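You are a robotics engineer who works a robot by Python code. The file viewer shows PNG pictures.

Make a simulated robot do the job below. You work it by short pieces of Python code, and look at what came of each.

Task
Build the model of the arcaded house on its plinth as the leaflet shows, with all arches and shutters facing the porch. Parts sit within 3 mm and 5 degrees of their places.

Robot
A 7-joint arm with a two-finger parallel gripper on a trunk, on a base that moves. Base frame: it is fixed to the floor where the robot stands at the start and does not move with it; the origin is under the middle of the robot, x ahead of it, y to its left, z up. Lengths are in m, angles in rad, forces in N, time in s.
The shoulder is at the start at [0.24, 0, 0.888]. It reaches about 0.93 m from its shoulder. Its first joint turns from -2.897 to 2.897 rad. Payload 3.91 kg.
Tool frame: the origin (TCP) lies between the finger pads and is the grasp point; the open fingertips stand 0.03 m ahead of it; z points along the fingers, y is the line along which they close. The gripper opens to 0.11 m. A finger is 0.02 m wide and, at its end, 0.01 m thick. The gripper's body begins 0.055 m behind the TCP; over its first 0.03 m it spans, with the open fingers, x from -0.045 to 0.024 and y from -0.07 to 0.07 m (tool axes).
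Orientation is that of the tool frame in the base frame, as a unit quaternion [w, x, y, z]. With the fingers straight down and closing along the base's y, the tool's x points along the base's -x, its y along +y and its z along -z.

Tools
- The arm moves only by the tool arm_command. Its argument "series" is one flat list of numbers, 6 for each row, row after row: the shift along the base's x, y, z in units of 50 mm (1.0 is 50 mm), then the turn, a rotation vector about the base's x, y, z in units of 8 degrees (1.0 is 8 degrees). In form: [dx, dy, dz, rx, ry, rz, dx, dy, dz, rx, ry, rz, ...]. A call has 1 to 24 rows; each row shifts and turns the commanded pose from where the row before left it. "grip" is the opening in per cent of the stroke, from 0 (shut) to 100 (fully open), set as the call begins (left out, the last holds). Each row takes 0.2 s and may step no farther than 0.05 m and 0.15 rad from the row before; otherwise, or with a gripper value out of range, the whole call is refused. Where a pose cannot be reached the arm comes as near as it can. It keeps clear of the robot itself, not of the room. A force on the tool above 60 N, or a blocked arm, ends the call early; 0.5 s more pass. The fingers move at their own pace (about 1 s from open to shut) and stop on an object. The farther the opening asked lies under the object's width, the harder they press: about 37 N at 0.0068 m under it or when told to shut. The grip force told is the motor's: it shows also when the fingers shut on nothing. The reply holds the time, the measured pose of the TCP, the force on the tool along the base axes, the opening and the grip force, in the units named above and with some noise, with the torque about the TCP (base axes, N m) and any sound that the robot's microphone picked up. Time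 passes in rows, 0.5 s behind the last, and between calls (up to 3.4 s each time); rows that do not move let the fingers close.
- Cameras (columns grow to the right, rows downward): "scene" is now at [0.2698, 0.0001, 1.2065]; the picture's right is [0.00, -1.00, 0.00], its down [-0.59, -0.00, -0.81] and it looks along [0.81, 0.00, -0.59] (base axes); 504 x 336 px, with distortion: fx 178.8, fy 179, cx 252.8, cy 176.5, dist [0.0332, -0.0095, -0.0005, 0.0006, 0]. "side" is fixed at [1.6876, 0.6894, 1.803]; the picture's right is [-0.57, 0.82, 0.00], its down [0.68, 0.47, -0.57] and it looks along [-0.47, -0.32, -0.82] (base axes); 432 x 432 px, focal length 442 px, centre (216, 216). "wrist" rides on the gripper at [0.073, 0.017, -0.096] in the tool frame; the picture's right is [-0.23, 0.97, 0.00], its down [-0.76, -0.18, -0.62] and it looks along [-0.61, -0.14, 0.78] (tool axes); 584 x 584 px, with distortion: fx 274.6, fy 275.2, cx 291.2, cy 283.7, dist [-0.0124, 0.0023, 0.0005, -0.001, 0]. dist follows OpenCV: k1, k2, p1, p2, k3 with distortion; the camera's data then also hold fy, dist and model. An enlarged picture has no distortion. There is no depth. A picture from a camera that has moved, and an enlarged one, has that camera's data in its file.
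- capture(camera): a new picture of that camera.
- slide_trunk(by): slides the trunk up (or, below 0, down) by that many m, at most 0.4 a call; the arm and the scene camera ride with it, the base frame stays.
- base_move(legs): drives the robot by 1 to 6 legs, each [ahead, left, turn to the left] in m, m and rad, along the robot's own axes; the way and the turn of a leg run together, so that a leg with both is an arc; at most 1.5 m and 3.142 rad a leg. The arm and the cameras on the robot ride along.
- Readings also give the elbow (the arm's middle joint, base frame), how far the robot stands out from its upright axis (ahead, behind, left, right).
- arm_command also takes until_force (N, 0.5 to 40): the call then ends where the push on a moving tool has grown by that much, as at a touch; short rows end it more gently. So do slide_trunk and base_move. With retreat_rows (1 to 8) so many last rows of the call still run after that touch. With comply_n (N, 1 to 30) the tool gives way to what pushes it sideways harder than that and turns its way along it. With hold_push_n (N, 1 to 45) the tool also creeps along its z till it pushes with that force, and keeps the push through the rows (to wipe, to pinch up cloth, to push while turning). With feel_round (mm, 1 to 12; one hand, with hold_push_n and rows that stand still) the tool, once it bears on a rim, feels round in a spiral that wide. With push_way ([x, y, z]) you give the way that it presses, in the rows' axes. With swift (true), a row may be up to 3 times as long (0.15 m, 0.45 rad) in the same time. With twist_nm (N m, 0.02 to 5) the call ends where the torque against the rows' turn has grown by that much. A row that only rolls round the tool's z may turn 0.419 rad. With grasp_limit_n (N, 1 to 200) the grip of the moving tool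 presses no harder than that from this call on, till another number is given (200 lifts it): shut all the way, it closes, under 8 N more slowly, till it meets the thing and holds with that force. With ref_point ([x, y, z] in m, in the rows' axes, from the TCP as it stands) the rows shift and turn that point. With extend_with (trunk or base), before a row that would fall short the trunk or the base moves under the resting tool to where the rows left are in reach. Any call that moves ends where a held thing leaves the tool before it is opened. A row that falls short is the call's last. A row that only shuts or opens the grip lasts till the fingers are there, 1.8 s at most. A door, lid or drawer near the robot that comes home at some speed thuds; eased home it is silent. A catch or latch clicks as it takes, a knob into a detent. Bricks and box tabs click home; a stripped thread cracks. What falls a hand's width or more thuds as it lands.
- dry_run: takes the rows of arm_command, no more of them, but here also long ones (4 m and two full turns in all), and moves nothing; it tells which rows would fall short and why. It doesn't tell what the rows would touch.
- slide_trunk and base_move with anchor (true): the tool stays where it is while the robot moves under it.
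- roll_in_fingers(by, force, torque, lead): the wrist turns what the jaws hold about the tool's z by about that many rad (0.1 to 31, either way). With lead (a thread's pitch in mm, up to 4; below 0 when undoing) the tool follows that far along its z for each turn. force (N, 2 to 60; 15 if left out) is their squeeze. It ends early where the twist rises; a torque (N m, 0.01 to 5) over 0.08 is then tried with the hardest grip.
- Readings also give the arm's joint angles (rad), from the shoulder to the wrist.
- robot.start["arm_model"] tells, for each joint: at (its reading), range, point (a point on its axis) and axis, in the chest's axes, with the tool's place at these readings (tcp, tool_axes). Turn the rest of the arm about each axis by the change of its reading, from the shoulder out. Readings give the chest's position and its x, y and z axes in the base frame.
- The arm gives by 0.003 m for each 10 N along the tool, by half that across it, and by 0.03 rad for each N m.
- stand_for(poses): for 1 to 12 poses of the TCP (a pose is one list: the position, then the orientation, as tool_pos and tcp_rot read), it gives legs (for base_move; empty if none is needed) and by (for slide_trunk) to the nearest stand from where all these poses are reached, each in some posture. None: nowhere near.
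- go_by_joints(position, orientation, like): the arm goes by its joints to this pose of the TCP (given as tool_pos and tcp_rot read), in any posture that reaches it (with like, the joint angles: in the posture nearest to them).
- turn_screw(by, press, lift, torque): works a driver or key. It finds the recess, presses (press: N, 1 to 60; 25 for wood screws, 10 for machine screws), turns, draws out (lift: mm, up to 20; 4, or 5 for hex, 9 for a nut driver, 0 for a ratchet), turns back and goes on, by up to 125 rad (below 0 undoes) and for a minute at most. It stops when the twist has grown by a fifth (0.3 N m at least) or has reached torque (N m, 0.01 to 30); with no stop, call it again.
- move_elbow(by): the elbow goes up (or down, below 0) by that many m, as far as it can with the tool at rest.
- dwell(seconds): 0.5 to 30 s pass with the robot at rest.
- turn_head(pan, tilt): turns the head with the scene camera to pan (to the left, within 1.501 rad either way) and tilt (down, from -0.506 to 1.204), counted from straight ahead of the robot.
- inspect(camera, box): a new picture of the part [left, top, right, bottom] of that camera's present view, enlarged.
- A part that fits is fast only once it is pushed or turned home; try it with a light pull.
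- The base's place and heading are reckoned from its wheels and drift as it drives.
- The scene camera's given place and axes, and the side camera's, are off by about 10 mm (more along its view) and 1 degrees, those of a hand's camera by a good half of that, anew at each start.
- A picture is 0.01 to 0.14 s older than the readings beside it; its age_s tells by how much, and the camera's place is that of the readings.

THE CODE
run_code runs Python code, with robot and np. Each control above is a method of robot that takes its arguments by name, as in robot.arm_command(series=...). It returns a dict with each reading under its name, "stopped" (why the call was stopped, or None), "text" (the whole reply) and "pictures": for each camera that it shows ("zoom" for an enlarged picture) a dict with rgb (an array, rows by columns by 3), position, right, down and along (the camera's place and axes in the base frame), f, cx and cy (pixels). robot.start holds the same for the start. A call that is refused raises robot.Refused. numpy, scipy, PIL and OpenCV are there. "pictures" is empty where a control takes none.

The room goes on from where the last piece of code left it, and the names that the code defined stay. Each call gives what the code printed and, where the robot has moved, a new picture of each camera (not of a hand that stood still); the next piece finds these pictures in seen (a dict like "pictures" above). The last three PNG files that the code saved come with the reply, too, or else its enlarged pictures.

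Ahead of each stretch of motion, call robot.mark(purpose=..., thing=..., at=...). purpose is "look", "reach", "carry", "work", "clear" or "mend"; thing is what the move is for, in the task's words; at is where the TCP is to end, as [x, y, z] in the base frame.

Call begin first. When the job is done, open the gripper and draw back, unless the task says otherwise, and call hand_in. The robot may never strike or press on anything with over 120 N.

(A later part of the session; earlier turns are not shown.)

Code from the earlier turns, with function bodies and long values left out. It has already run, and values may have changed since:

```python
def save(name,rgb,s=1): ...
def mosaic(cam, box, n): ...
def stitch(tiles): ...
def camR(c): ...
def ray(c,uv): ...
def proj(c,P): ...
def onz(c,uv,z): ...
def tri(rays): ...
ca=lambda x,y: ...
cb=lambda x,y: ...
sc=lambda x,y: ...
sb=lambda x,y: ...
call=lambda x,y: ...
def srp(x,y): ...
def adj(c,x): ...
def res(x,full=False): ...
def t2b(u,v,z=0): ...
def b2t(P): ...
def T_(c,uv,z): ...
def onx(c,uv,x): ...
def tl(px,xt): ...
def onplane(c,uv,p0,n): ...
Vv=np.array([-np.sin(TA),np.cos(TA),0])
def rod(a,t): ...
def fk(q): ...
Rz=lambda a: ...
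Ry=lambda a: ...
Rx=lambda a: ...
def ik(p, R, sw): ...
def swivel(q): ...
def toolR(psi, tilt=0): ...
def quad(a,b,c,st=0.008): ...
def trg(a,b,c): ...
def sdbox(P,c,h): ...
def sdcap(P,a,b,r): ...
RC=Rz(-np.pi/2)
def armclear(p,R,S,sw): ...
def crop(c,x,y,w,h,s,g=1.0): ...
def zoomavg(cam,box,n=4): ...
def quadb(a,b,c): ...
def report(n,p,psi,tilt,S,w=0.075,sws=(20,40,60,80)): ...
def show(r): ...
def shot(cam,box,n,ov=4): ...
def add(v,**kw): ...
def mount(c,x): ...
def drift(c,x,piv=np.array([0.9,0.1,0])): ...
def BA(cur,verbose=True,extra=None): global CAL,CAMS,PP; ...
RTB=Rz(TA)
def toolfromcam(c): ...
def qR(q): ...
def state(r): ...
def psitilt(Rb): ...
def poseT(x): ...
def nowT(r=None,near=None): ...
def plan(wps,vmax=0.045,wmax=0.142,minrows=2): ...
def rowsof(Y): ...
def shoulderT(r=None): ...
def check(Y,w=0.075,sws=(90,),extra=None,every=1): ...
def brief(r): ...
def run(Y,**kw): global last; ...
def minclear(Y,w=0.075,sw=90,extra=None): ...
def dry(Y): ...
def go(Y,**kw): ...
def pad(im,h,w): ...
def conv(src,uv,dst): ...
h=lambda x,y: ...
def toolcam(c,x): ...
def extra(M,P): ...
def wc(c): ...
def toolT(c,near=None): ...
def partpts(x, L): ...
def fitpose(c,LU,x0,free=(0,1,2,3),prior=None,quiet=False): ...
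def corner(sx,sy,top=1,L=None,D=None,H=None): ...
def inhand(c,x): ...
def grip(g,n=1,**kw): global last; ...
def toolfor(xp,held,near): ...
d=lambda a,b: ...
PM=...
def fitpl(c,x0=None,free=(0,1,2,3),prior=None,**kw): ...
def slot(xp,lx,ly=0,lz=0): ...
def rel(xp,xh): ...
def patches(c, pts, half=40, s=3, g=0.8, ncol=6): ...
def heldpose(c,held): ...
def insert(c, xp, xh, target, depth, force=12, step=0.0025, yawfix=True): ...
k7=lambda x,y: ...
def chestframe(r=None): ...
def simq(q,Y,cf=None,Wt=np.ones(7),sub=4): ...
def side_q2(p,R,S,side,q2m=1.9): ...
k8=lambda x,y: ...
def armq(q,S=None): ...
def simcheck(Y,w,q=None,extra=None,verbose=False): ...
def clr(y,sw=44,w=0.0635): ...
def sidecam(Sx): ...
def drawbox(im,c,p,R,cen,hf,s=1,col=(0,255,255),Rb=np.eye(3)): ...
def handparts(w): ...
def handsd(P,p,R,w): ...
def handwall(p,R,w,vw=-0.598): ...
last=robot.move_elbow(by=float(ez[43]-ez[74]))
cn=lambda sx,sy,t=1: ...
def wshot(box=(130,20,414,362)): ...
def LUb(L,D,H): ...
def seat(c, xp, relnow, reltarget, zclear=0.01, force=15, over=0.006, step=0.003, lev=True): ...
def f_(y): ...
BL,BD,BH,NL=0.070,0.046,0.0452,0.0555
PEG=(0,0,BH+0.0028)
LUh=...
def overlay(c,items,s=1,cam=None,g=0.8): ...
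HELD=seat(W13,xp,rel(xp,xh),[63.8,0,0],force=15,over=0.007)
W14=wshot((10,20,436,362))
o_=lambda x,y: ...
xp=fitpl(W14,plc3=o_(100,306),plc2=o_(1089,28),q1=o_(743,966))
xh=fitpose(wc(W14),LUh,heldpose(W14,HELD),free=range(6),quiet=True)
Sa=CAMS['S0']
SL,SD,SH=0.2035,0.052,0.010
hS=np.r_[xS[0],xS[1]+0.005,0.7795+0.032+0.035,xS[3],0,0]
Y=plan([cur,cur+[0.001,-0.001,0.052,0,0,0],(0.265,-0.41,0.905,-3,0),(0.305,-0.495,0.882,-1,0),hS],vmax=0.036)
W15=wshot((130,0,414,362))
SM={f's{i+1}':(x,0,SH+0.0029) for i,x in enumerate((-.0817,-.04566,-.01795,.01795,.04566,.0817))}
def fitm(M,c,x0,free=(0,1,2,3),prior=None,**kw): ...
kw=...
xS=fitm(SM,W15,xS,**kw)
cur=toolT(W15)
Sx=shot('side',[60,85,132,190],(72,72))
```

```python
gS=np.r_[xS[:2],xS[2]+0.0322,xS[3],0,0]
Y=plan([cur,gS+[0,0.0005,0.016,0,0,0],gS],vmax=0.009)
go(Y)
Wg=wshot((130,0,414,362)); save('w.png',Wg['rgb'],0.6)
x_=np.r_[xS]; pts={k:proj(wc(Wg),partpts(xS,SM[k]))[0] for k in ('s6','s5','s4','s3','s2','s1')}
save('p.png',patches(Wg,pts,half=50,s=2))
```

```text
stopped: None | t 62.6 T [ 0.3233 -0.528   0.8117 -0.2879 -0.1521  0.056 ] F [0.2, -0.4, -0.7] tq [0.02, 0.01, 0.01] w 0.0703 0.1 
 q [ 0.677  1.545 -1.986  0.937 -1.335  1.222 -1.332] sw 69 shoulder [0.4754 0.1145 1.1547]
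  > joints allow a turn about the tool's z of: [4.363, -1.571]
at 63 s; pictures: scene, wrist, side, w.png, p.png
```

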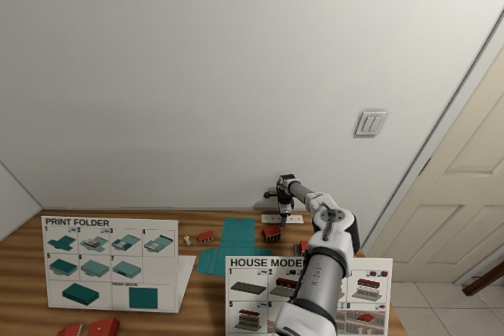

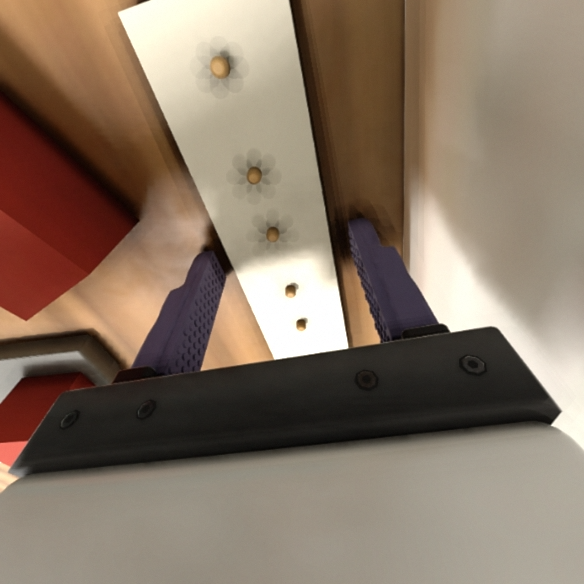

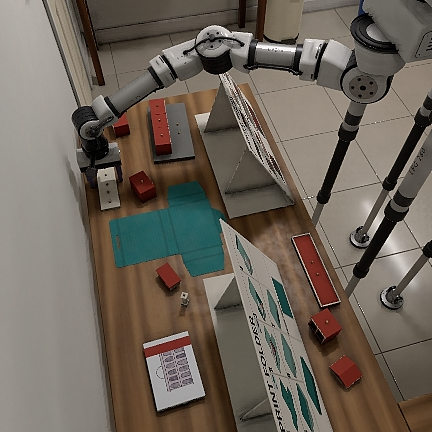

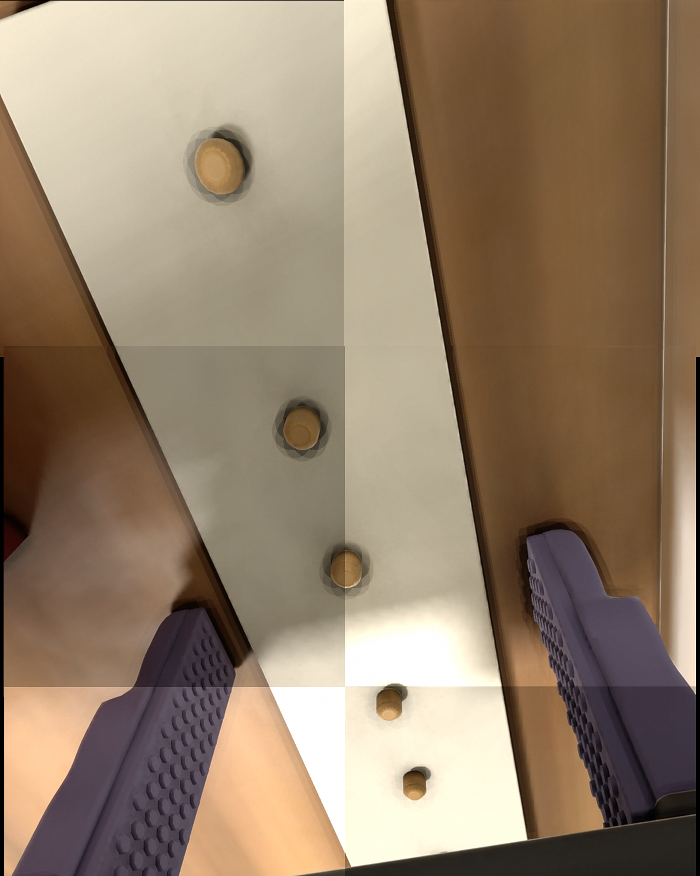

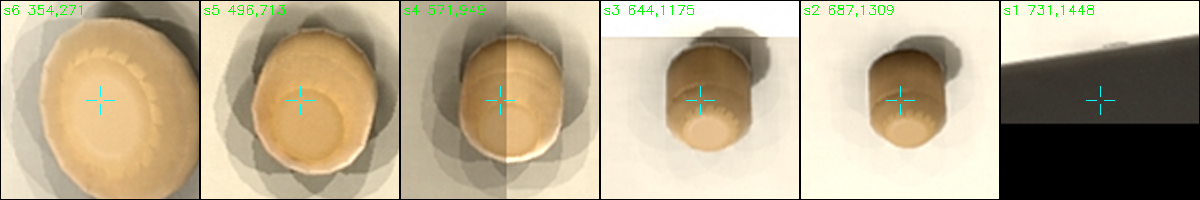

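```python
grip(0)
HELD=(np.array([-0.0005,0,0.0315]),np.diag([1.,-1,-1]))
XP=np.array([0.1748,-0.3372,0.7956,-4.8])
hov=toolfor(slot(XP,0.0,-0.04,BH+0.0125),HELD,0); cur=nowT()
Y=plan([cur,cur+[0,0.004,0.035,0,0,0],(0.305,-0.505,0.888,-0.5,0),(0.235,-0.43,0.895,-3,0),hov],vmax=0.035)
qq,o=simcheck(Y,0.052,verbose=True); print(dry(Y))
```

```text
stopped: None | t 63.7 T [ 0.3223 -0.527   0.8116 -0.2879 -0.1521  0.056 ] F [-0.1, 0.7, 0.3] tq [0.01, 0.0, 0.04] w 0.0516 36.5 
 q [ 0.679  1.545 -1.984  0.937 -1.337  1.222 -1.333] sw 69 shoulder [0.4755 0.1146 1.1547]
  > mean force: [0.0, -0.32, -0.01]
  > joints allow a turn about the tool's z of: [4.363, -1.571]
[ 0.322 -0.527  0.812 -0.288 -0.152] [292.   11.8  20.8  69.3   0.6] [ 0.68  1.54 -1.98  0.94 -1.34  1.22 -1.33]
[ 0.322 -0.525  0.835 -0.288 -0.152] [292.7  13.8  34.8  69.2   0.6] [ 0.7   1.58 -1.97  0.98 -1.32  1.25 -1.32]
[ 0.318 -0.518  0.867 -0.329 -0.1  ] [286.4  21.   56.1  68.9   0.5] [ 0.74  1.64 -1.95  1.05 -1.31  1.28 -1.3 ]
[ 0.302 -0.502  0.889 -0.549  0.   ] [269.5  36.6  72.7  68.4   0.5] [ 0.81  1.69 -1.94  1.14 -1.3   1.29 -1.28]
[ 0.28  -0.478  0.893 -1.273  0.   ] [244.4  60.7  76.6  67.8   0.4] [ 0.9   1.72 -1.94  1.24 -1.3   1.27 -1.27]
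[ 0.258 -0.453  0.894 -2.16   0.   ] [219.6  84.8  77.6  67.2   0.4] [ 0.98  1.74 -1.94  1.32 -1.31  1.26 -1.26]
[ 0.235 -0.43   0.895 -3.007  0.   ] [195.9 108.   76.4  66.7   0.4] [ 1.06  1.75 -1.95  1.39 -1.31  1.24 -1.26]
[ 0.21  -0.408  0.893 -3.754  0.   ] [174.3 129.8  74.7  66.3   0.4] [ 1.14  1.76 -1.95  1.43 -1.31  1.23 -1.28]
[ 0.185 -0.387  0.888 -4.461  0.   ] [155.  150.3  68.9  65.9   0.4] [ 1.2   1.76 -1.96  1.46 -1.32  1.21 -1.31]
[ 0.172 -0.377  0.885 -4.8    0.   ] [146.4 160.1  63.3  65.8   0.4] [ 1.23  1.76 -1.97  1.47 -1.32  1.21 -1.33]
rows 9 min hand 146 wall 12 arm 21 sw 66..69 end 66 limit 0.40 q end [ 1.23  1.76 -1.97  1.47 -1.32  1.21 -1.33]
every row is in reach
at 64 s; pictures: scene, wrist, side
```

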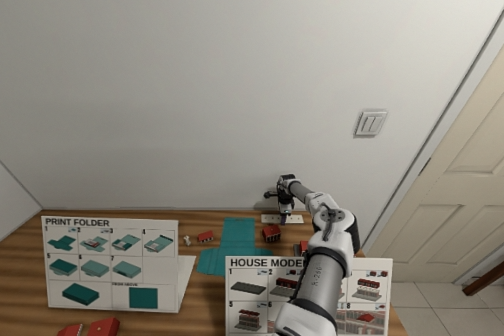

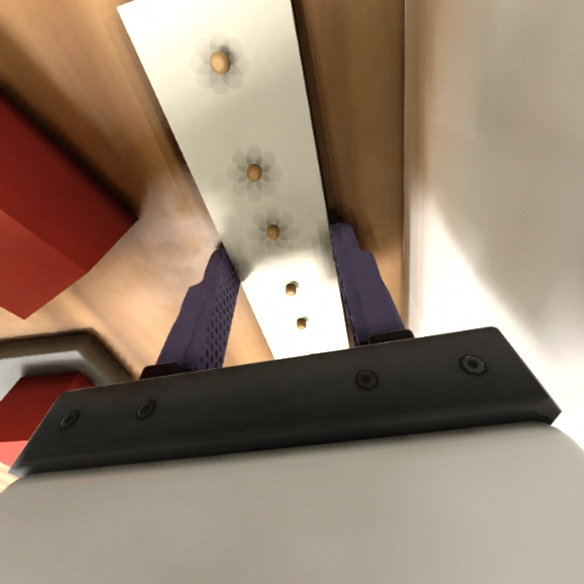

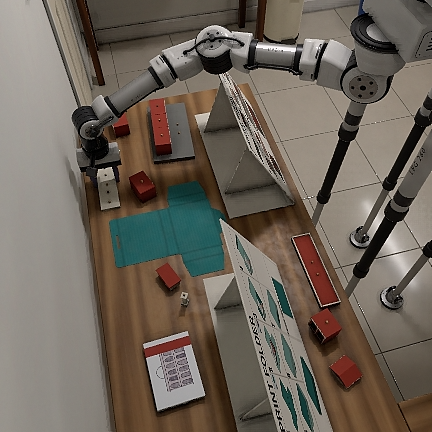

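```python
robot.mark(purpose='carry',thing='white slab',at=poseT(toolfor(slot(XP,0,0,BH),HELD,0))[0].tolist())
go(Y)
W16=wshot((10,0,436,362)); save('w.png',W16['rgb'])
```

```text
stopped: None | t 66.0 T [ 0.172  -0.3759  0.8848 -4.9085  0.3432 -0.2302] F [-0.7, 0.7, -1.0] tq [-0.03, -0.01, 0.01] w 0.0516 36.7 
 q [ 1.234  1.765 -1.974  1.478 -1.33   1.194 -1.316] sw 65 shoulder [0.4739 0.1154 1.1565]
  > joints allow a turn about the tool's z of: [4.538, -1.571]
at 66 s; pictures: scene, wrist, side, w.png
```

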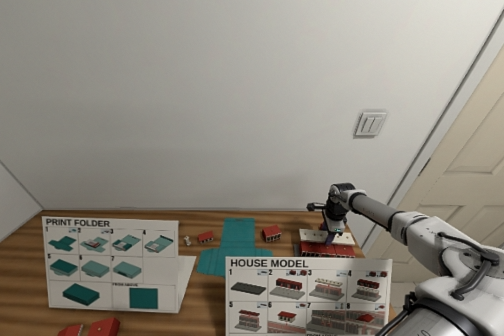

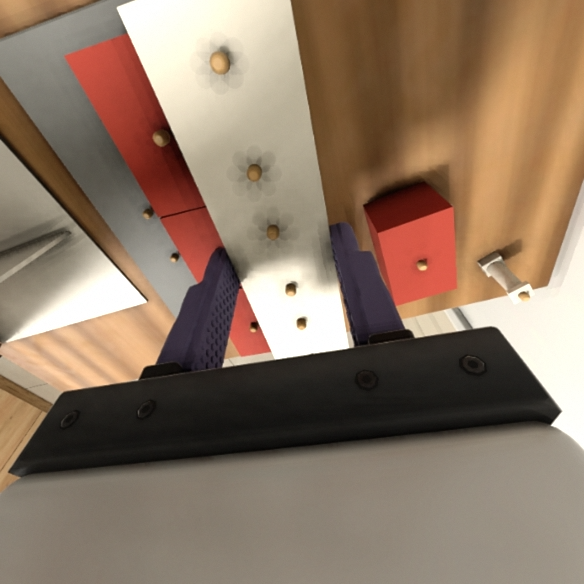

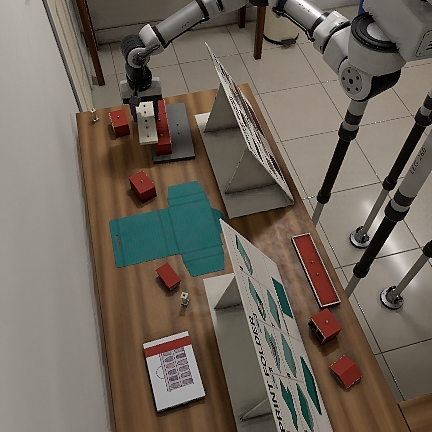

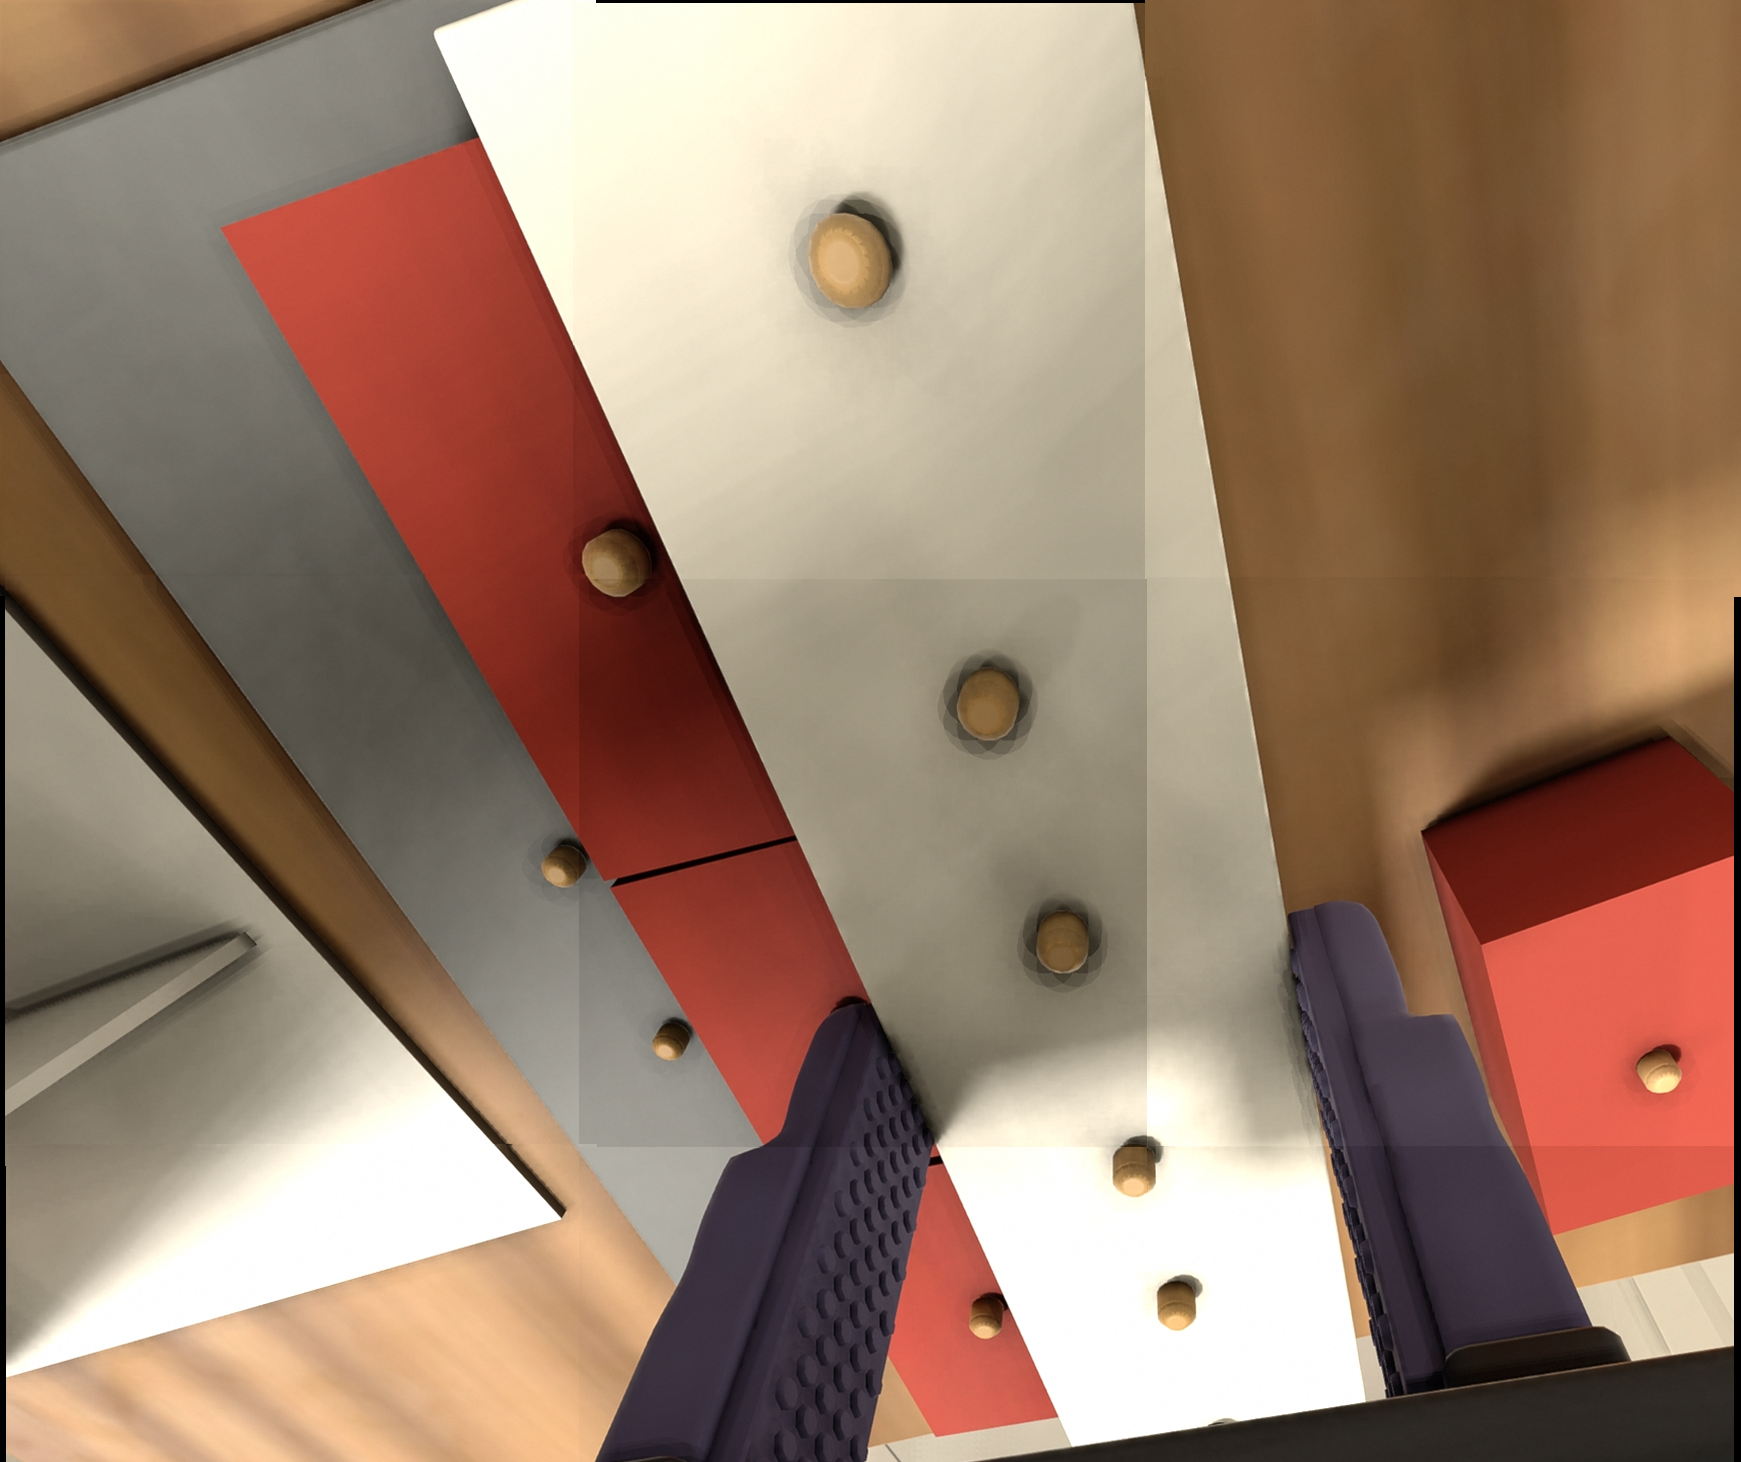

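```python
PM.update(Dpp=(.0637+BL/2,BD/2,BH),Dmp=(.0637-BL/2,BD/2,BH),Epp=(NL/2,BD/2,BH),Amp=(-.0637-BL/2,BD/2,BH))
kw=dict(D=(617,563),A=(986,1316),q2=(564,865),q1=(671,1040),Dpp=(221,228),Dmp=(604,881),Epp=(611,887),Amp=(935,1436))
xp=fitpl(W16,**kw); xp6=fitpl(W16,free=range(6),**kw)
ks=dict(s6=(850,261),s5=(988,704),s4=(1062,941),s3=(1134,1169),s2=(1176,1305),pp=(434,32))
x0=heldpose(W16,HELD); xh=fitm(SM,W16,x0,free=range(6),prior=[1,1,1,10,1,0.2],**ks); print(rel(xp,xh),inhand(W16,xh)[0])
for k in ('A','D','Dpp','Dmp','Epp','Amp'):
    P=onz(wc(W16),kw[k],xp[2]+PM[k][2]); print(k,(Rz(-np.radians(xp[3]))@(b2t(P)-xp[:3])-PM[k])*1e3)
```

```text
fit [ 0.1749 -0.3368  0.7963 -4.7081  0.      0.    ] res [ 0.3  0.2 -1.2 -0.6 -0.4 -0.9  0.4  0.1 -1.5 -0.4  3.1  1.  -0.2  1.2 -0.5 -1.4]
fit [ 0.1748 -0.3367  0.7962 -4.6162  0.2409  0.0284] res [-0.4 -0.9 -1.4 -0.3 -0.1 -0.1  0.6  1.  -0.5  0.1  2.7  0.2 -0.6  0.5 -0.4 -0.3]
fit [ 0.1711 -0.3755  0.8527 -4.9564  0.5499 -0.2221] res [ 0.1 -0.3  0.3 -0.3  0.4  0.2 -0.4  0.4 -0.2 -0.3 -0.2  0.3]
[ -0.6562 -38.9038  56.4478  -0.2482   0.5499  -0.2221] [-0.      0.      0.0317]
A [-0.2078 -0.1699  0.    ]
D [0.0287 0.0206 0.    ]
Dpp [-0.0574 -0.1142  0.    ]
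Dmp [0.2265 0.3339 0.    ]
Epp [ 0.1572 -0.1171  0.    ]
Amp [-0.4645  0.0582  0.    ]
at 66 s; pictures: none, as the robot has not moved
```

```python
def landmarks(c,pts): return {k:onz(wc(c),uv,z) for k,(uv,z) in pts.items()}
zt=xp[2]-0.0163
LM=landmarks(W16,{'Bpeg':((1659,1071),zt+BH+0.0028),'Bc':((1482,945),zt+BH),'Bc2':((1553,1235),zt+BH),'foot':((563,1218),zt+0.0035),'q2':((564,865),xp[2]+0.0029),'q1':((671,1040),xp[2]+0.0029)})
HELD=inhand(W16,xh); cur=toolT(W16)
t1=toolfor(slot(xp,0,0,BH+0.0105),HELD,0)
Y=plan([cur,t1],vmax=0.014); go(Y)
W17=wshot((10,0,578,362))
pts={k:proj(wc(W17),P)[0] for k,P in LM.items()}; save('p.png',patches(W17,pts)); save('w.png',W17['rgb'],0.5)
```

```text
stopped: None | t 67.2 T [ 0.1766 -0.3384  0.8843 -4.3976 -0.4943  0.2902] F [0.0, 0.7, -1.3] tq [0.0, 0.0, -0.02] w 0.0516 37.1 
 q [ 1.328  1.792 -1.974  1.613 -1.337  1.171 -1.295] sw 65 shoulder [0.4738 0.1153 1.1565]
  > joints allow a turn about the tool's z of: [4.538, -1.745]
at 67 s; pictures: scene, wrist, side, p.png, w.png
```

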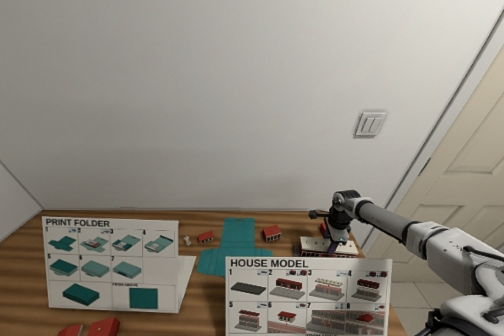

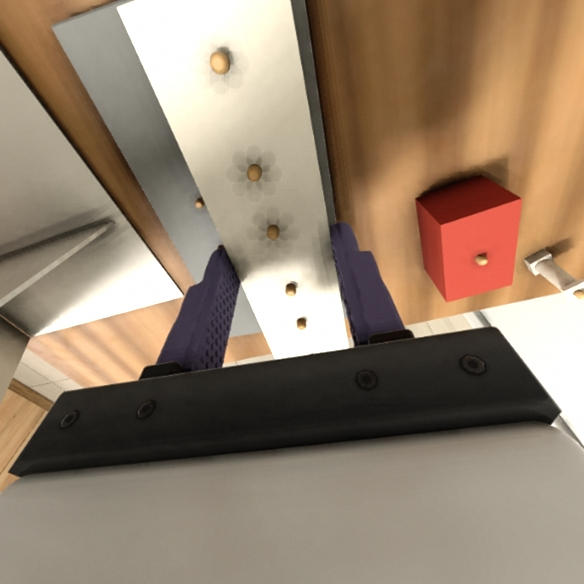

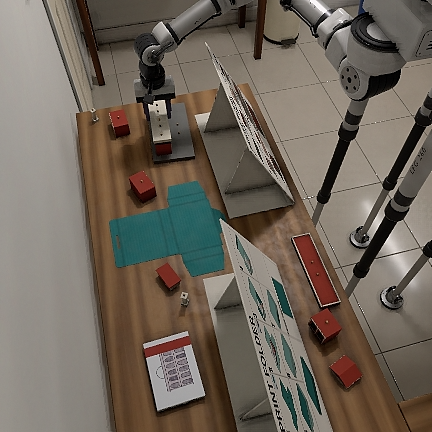

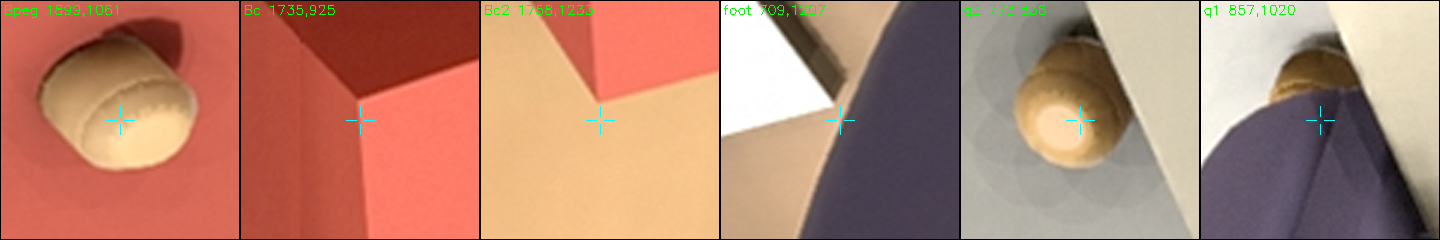

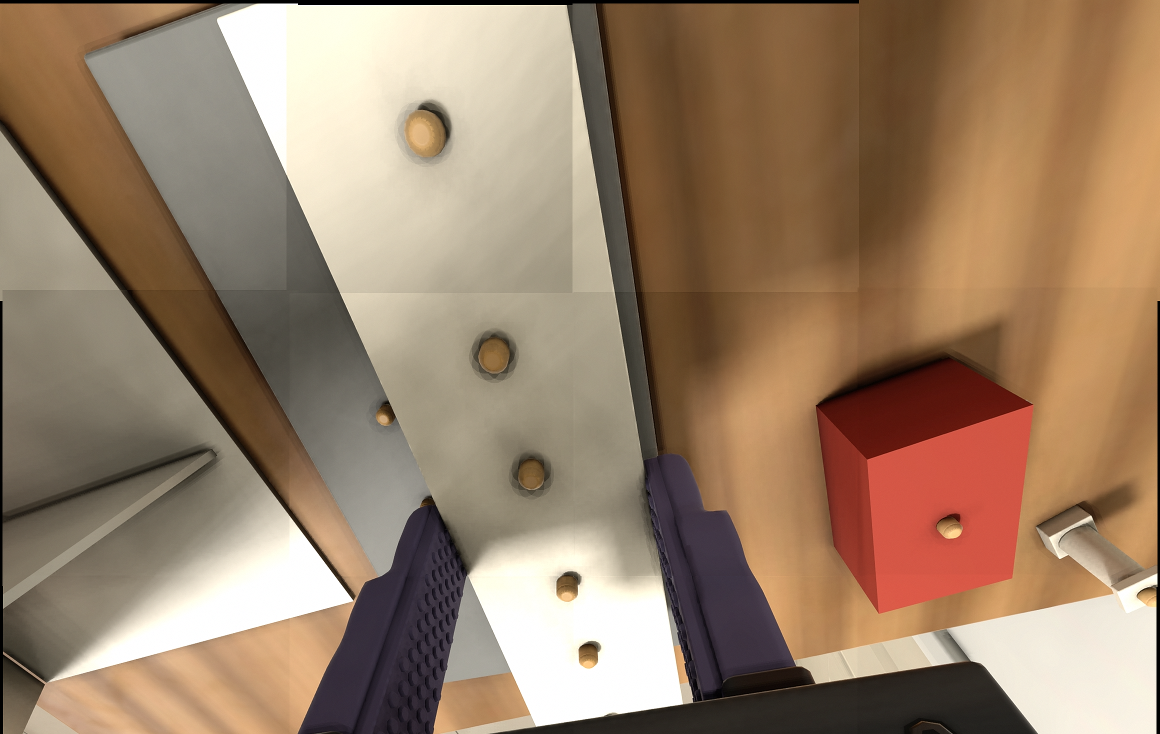

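```python
def tolocal(xp,P): return Rz(-np.radians(xp[3]))@(b2t(P)-xp[:3])
LL={k:tolocal(xp,P) for k,P in LM.items()}
offs=dict(Bpeg=(-1,-16),Bc=(-1,-19),Bc2=(0,-17),foot=(-5,-15),q2=(-7,-16))
LU=[(LL[k],pts[k]+np.array(o)/3) for k,o in offs.items()]+[(PM['plc3'],(170,112))]
xp2=fitpose(wc(W17),LU,xp); xh=heldpose(W17,HELD); r_=rel(xp2,xh); print(r_)
if np.abs(r_[:2]).max()<2.5:
    HELD=seat(W17,xp2,r_,[-0.1,0,BH*1e3],force=12,over=0.006,step=0.0025)
    W18=wshot((10,0,578,362)); pts={k:proj(wc(W18),partpts(xp2,L))[0] for k,L in list(LL.items())[:5]+[('plc3',PM['plc3'])]}; save('p.png',patches(W18,pts))
    Sx=shot('side',[125,90,197,162],(72,72)); save('sx.png',Sx['rgb'],2)
```

```text
fit [ 0.1758 -0.337   0.7958 -4.7708  0.      0.    ] res [-0.1 -0.3  0.1  0.  -0.6  0.9  0.4  0.4  1.4 -1.4 -0.8  0.4]
[ 0.5607 -0.955  55.8015  0.3288 -0.4721  0.264 ]
stopped: None | t 69.0 T [ 0.1756 -0.336   0.8729 -4.9077 -0.1059 -0.0438] F [-0.2, 0.6, 11.6] tq [0.26, 0.09, 0.08] w 0.0516 36.9 
 q [ 1.325  1.777 -1.991  1.613 -1.36   1.148 -1.276] sw 65 shoulder [0.4753 0.1155 1.1566]
  > joints allow a turn about the tool's z of: [4.538, -1.745]
rows 8 sank mm 11.4 expected 10.6
at 69 s; pictures: scene, wrist, side, p.png, sx.png
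```

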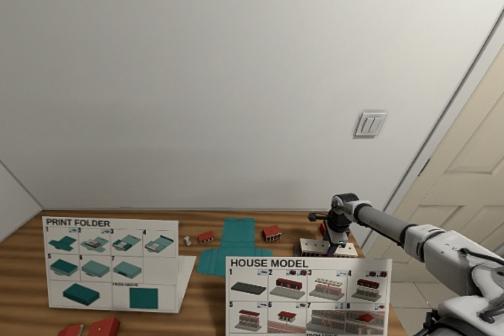

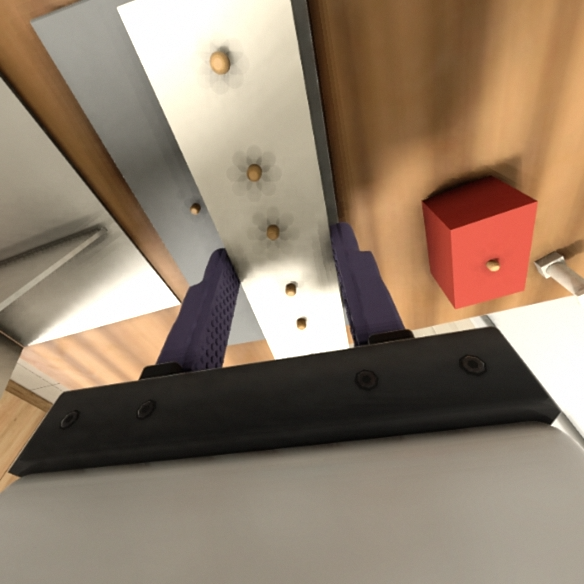

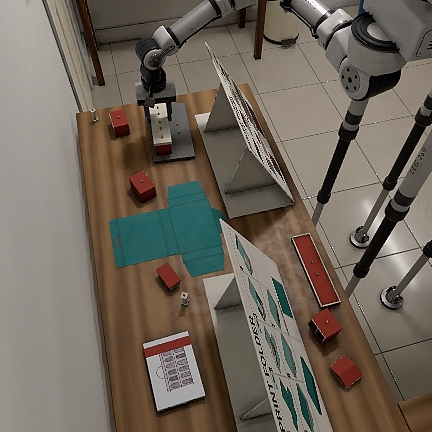

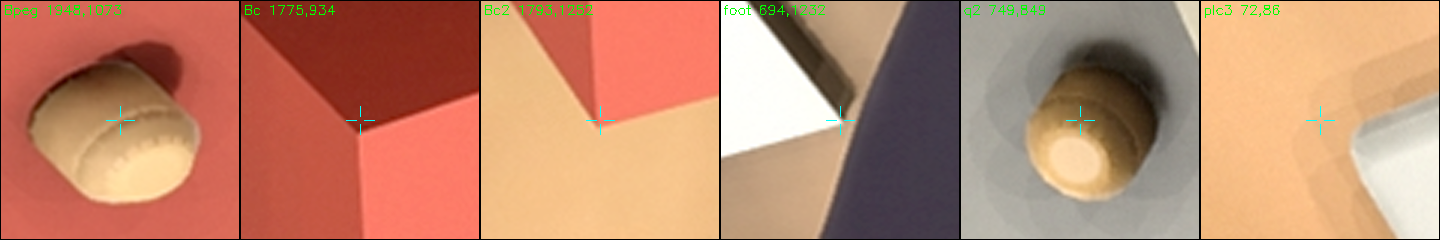

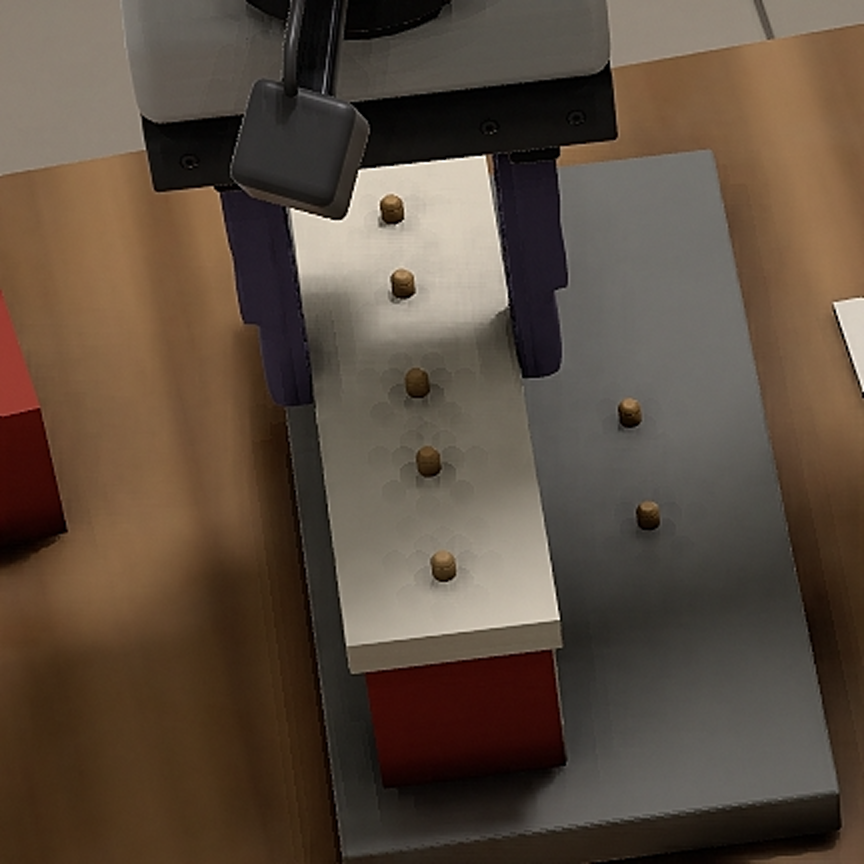

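```python
offs=dict(Bpeg=(-6,12),Bc=(-2,13),Bc2=(-4,8),foot=(3,4),q2=(11,11),plc3=(29,22)); LL['plc3']=PM['plc3']
xp3=fitpose(wc(W18),[(LL[k],pts[k]+np.array(o)/3) for k,o in offs.items()],xp2); print('seated rel',rel(xp3,heldpose(W18,HELD)))
Sa=CAMS['S0']
xB=fitpose(Sa,[(corner(-1,-1),(223,243)),(corner(-1,1),(308,223)),(corner(1,1),(338,311)),(corner(1,-1),(249,333))],(0.115,-0.457,0.7795,4),free=(0,1,3))
robot.mark(purpose='clear',thing='white slab',at=poseT(nowT()+[0,0,0.03,0,0,0])[0].tolist())
grip(64)
cur=nowT(); hB=np.r_[xB[:2],0.7795+0.044+0.048,xB[3],0,0]
Y=plan([cur,cur+[0,-0.001,0.028,0,0,0],(0.15,-0.395,0.905,0,0),(0.119,-0.452,0.888,4,0),hB],vmax=0.03)
qq,o=simcheck(np.vstack([Y,hB-[0,0,0.048,0,0,0]]),0.0704,verbose=True); print(dry(Y))
robot.mark(purpose='reach',thing='first shutter block',at=poseT(hB-[0,0,0.048,0,0,0])[0].tolist())
if o[:-1,:3].min()>20: go(Y)
```

```text
fit [ 0.175  -0.3371  0.7955 -4.8635  0.      0.    ] res [ 0.   0.1 -0.1  0.4 -0.   0.   0.9 -0.3 -0.1 -0.5 -0.3  0.1]
seated rel [-0.4147 -0.1248 44.3663 -0.2178  0.0696 -0.0795]
fit [ 0.1153 -0.4572  0.7795  4.3855  0.      0.    ] res [-1.  -0.6  0.4 -0.5  0.   1.   0.5 -0. ]
stopped: None | t 70.2 T [ 0.1751 -0.3372  0.8711 -4.9076 -0.2118 -0.0876] F [-0.7, -0.5, 0.6] tq [-0.01, 0.0, -0.03] w 0.0706 0.1 
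 q [ 1.325  1.777 -1.993  1.614 -1.361  1.147 -1.274] sw 65 shoulder [0.4741 0.1151 1.1569]
  > mean force: [-0.3, 0.23, 0.85]
  > joints allow a turn about the tool's z of: [4.538, -1.745]
[ 0.175 -0.337  0.871 -4.908 -0.212] [100.9 200.1  43.4  64.6   0.4] [ 1.32  1.78 -1.99  1.61 -1.36  1.15 -1.27]
[ 0.175 -0.338  0.891 -4.908 -0.212] [106.9 199.7  58.4  64.6   0.4] [ 1.34  1.81 -1.97  1.62 -1.34  1.17 -1.28]
[ 0.168 -0.356  0.903 -3.322 -0.123] [122.  181.3  71.6  65.3   0.4] [ 1.3   1.8  -1.95  1.54 -1.31  1.21 -1.35]
[ 0.156 -0.382  0.905 -1.032 -0.021] [148.2 156.2  76.3  66.2   0.4] [ 1.23  1.77 -1.94  1.41 -1.3   1.24 -1.44]
[ 0.143 -0.408  0.904  0.967  0.   ] [173.7 130.6  74.2  67.2   0.4] [ 1.16  1.74 -1.94  1.27 -1.29  1.27 -1.54]
[ 0.13  -0.433  0.899  2.676  0.   ] [198.2 105.2  63.8  68.2   0.5] [ 1.08  1.7  -1.94  1.11 -1.28  1.3  -1.65]
[ 0.118 -0.454  0.885  4.125  0.   ] [220.7  83.7  50.1  69.    0.5] [ 1.    1.64 -1.94  0.93 -1.28  1.32 -1.76]
[ 0.115 -0.457  0.872  4.385  0.   ] [225.8  80.2  40.1  69.2   0.5] [ 0.98  1.61 -1.95  0.89 -1.29  1.31 -1.78]
[ 0.115 -0.457  0.824  4.385  0.   ] [215.1  80.2   8.6  69.4   0.6] [ 0.95  1.54 -1.97  0.82 -1.31  1.26 -1.8 ]
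rows 8 min hand 101 wall 80 arm 9 sw 65..69 end 69 limit 0.36 q end [ 0.95  1.54 -1.97  0.82 -1.31  1.26 -1.8 ]
every row is in reach
stopped: None | t 72.1 T [ 0.116  -0.4569  0.868   4.1711  0.1541 -0.0501] F [0.0, -0.1, 0.2] tq [0.0, -0.02, 0.01] w 0.0706 0.0 
 q [ 0.984  1.611 -1.948  0.89  -1.299  1.304 -1.772] sw 69 shoulder [0.4741 0.1151 1.1569]
  > joints allow a turn about the tool's z of: [4.887, -1.222]
at 72 s; pictures: scene, wrist, side
```

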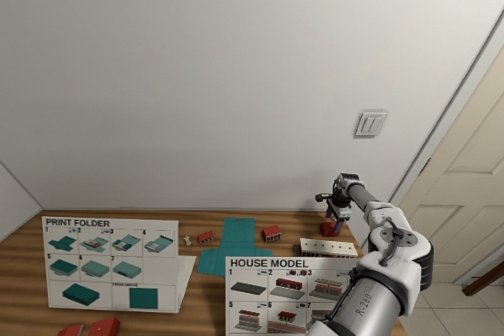

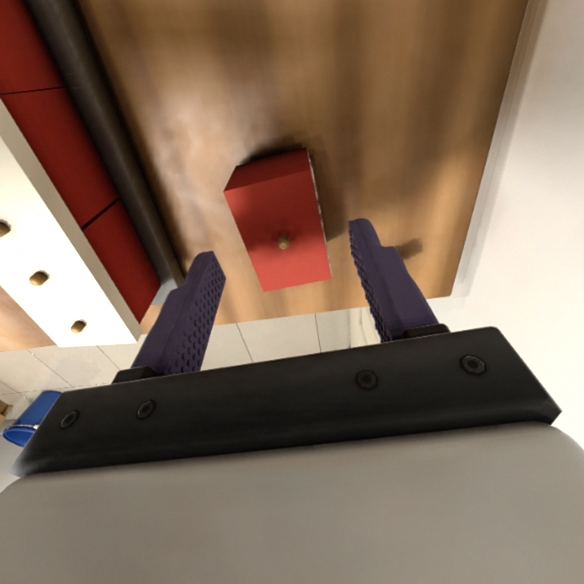

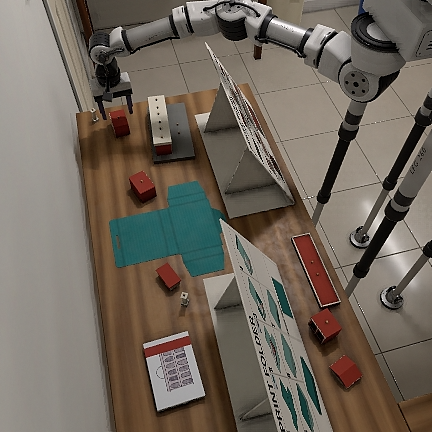

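```python
def elbowto(sw):
    global last
    S=shoulderT(); p,R=poseT(nowT()); s0=np.degrees(swivel(np.array(last['joint angles'])))
    z=lambda s:fk(ik(RC.T@(b2t(p)-S),RC.T@RTB.T@R,np.radians(s)))[2][3][2]
    last=robot.move_elbow(by=float(z(sw)-z(s0))); brief(last)
elbowto(47)
W19=wshot((130,80,414,362)); save('w.png',W19['rgb'])
```

```text
stopped: None | t 73.2 T [ 0.1164 -0.4569  0.8672  4.1709  0.2062 -0.1522] F [-0.2, -0.1, 0.2] tq [0.01, 0.02, 0.02] w 0.0706 0.1 
 q [ 0.911  1.737 -2.267  0.895 -0.969  1.166 -1.836] sw 50 shoulder [0.4742 0.115  1.1587]
at 73 s; pictures: scene, wrist, side, w.png
```

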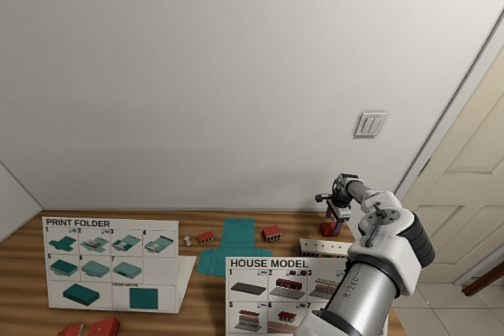

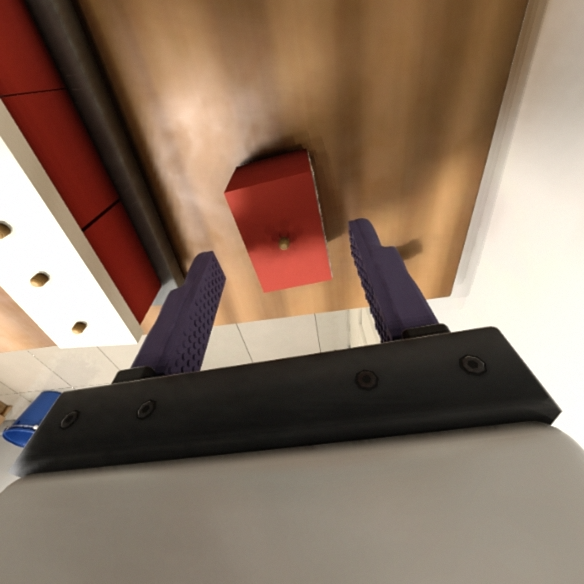

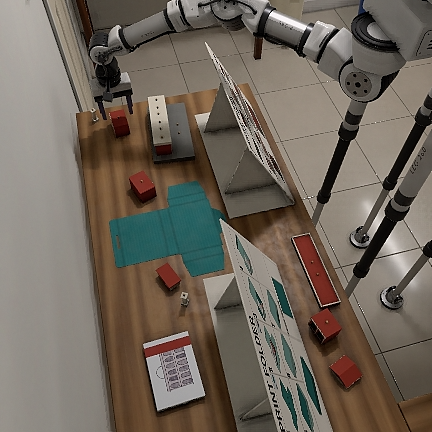

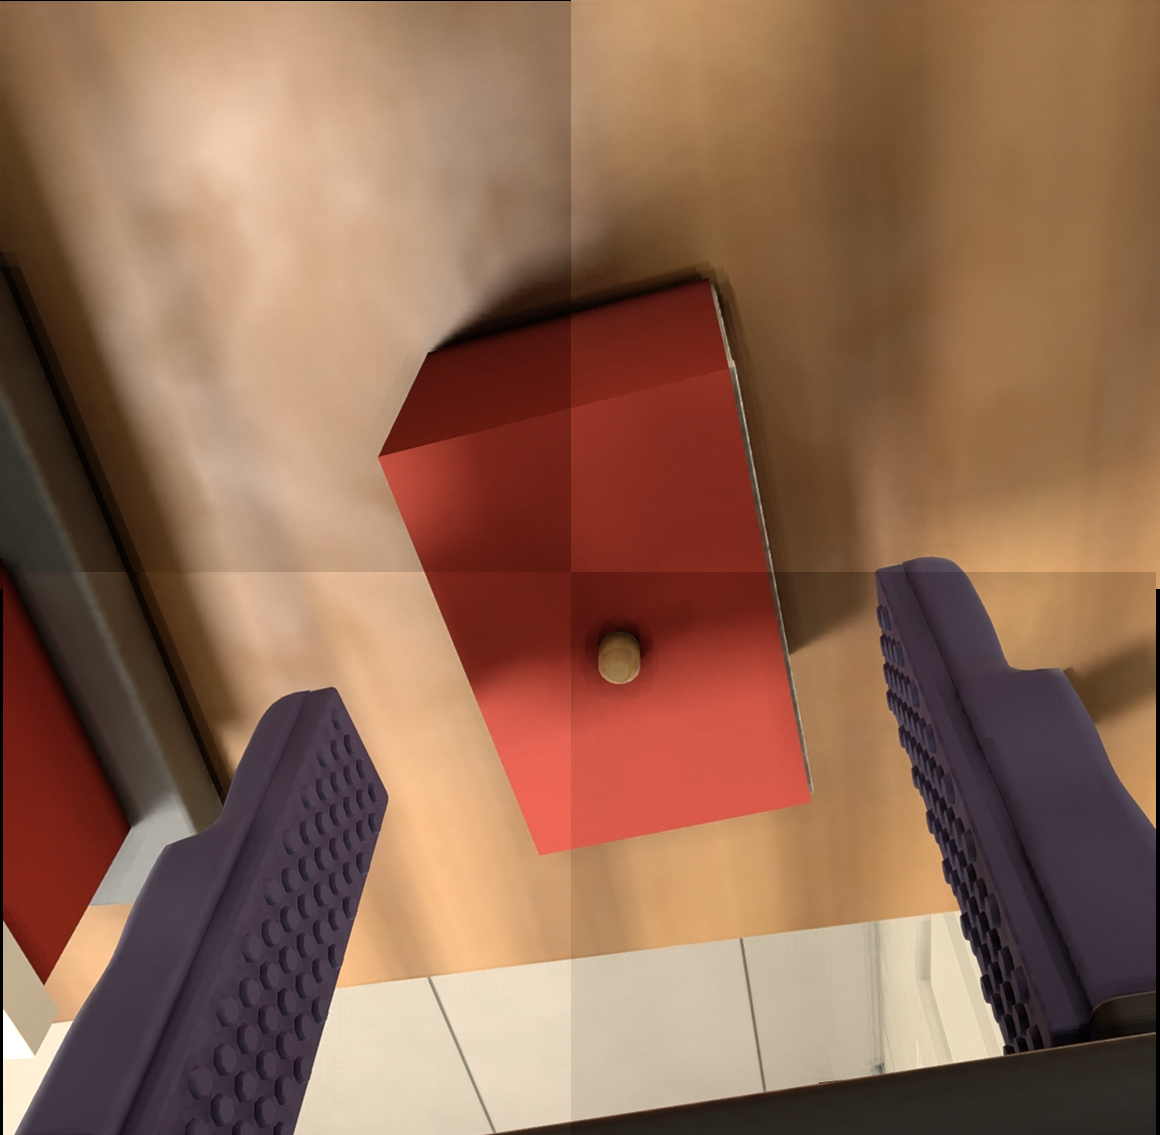

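```python
def blockLU(L,U):
    keys={'pp1':(1,1,1),'pm1':(1,-1,1),'pp0':(1,1,0),'pm0':(1,-1,0),'mp1':(-1,1,1),'mm1':(-1,-1,1),'mp0':(-1,1,0),'mm0':(-1,-1,0)}
    return [(PEG if k=='peg' else corner(*keys[k],L=L),v) for k,v in U.items()]
xB=fitpose(wc(W19),blockLU(BL,dict(pp1=(379,457),pm1=(730,368),pp0=(428,353),pm0=(709,280),mp1=(539,855),mm1=(811,802),peg=(619,658))),xB)
cur=toolT(W19); g=np.r_[xB[:2],xB[2]+0.044,xB[3],0,0]
Y=plan([cur,g+[0,0,0.03,0,0,0],g],vmax=0.016); qq,o=simcheck(Y,0.0706)
go(Y); grip(0)
HELD=(np.array([0,0,0.044]),np.diag([1.,-1,-1])); ZS=BH+SH-0.0005
XP=np.array([0.175,-0.3371,0.7956,-4.8])
def flip(x): x=np.array(x); x[3]-=180; return x
hov=toolfor(flip(slot(XP,0.0637,0,ZS+0.014)),HELD,-185); cur=nowT()
Y=plan([cur,cur+[0.002,0,0.05,-6,0,0],(0.14,-0.44,0.915,-60,0),(0.215,-0.365,0.925,-160,0),hov],wmax=0.148)
qq,o=simcheck(Y,0.046); print(dry(Y)); print(np.round(Y[::3,:4],3))
```

```text
fit [ 0.1143 -0.4561  0.7787  4.3129  0.      0.    ] res [-0.  -0.  -0.9  1.   1.  -0.8 -0.2 -1.6  0.4 -0.4 -0.4  0.1  0.4  1.3]
rows 4 min hand 214 wall 81 arm 41 sw 50..50 end 50 limit 0.28 q end [ 0.88  1.65 -2.28  0.81 -0.98  1.14 -1.87]
stopped: None | t 74.4 T [ 0.1139 -0.4586  0.8217  4.1712  0.0501  0.1541] F [-0.1, 0.7, -0.3] tq [0.02, -0.02, -0.03] w 0.0706 0.1 
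 q [ 0.902  1.648 -2.222  0.827 -1.044  1.168 -1.843] sw 54 shoulder [0.4741 0.1149 1.1468]
  > joints allow a turn about the tool's z of: [4.887, -1.222]
stopped: None | t 75.6 T [ 0.1139 -0.4585  0.8218  4.1714  0.2042  0.104 ] F [-0.7, 0.5, 0.7] tq [-0.01, -0.02, -0.01] w 0.0452 37.0 
 q [ 0.902  1.648 -2.222  0.831 -1.044  1.166 -1.841] sw 54 shoulder [0.4741 0.1151 1.1468]
  > mean force: [-0.02, -0.12, -0.03]
  > joints allow a turn about the tool's z of: [4.887, -1.222]
rows 24 min hand 107 wall 56 arm 31 sw 17..54 end 17 limit -0.17 q end [ 0.8   2.34 -2.73  1.75 -0.47  0.68  1.54]
every row is in reach
[[   0.114   -0.458    0.822    4.171]
 [   0.12    -0.457    0.891  -14.491]
 [   0.13    -0.449    0.909  -39.414]
 [   0.142   -0.438    0.916  -64.337]
 [   0.158   -0.423    0.92   -89.261]
 [   0.177   -0.404    0.923 -114.184]
 [   0.197   -0.383    0.925 -139.107]
 [   0.219   -0.362    0.924 -164.031]
 [   0.238   -0.342    0.908 -184.8  ]]
at 76 s; pictures: scene, wrist, side
```

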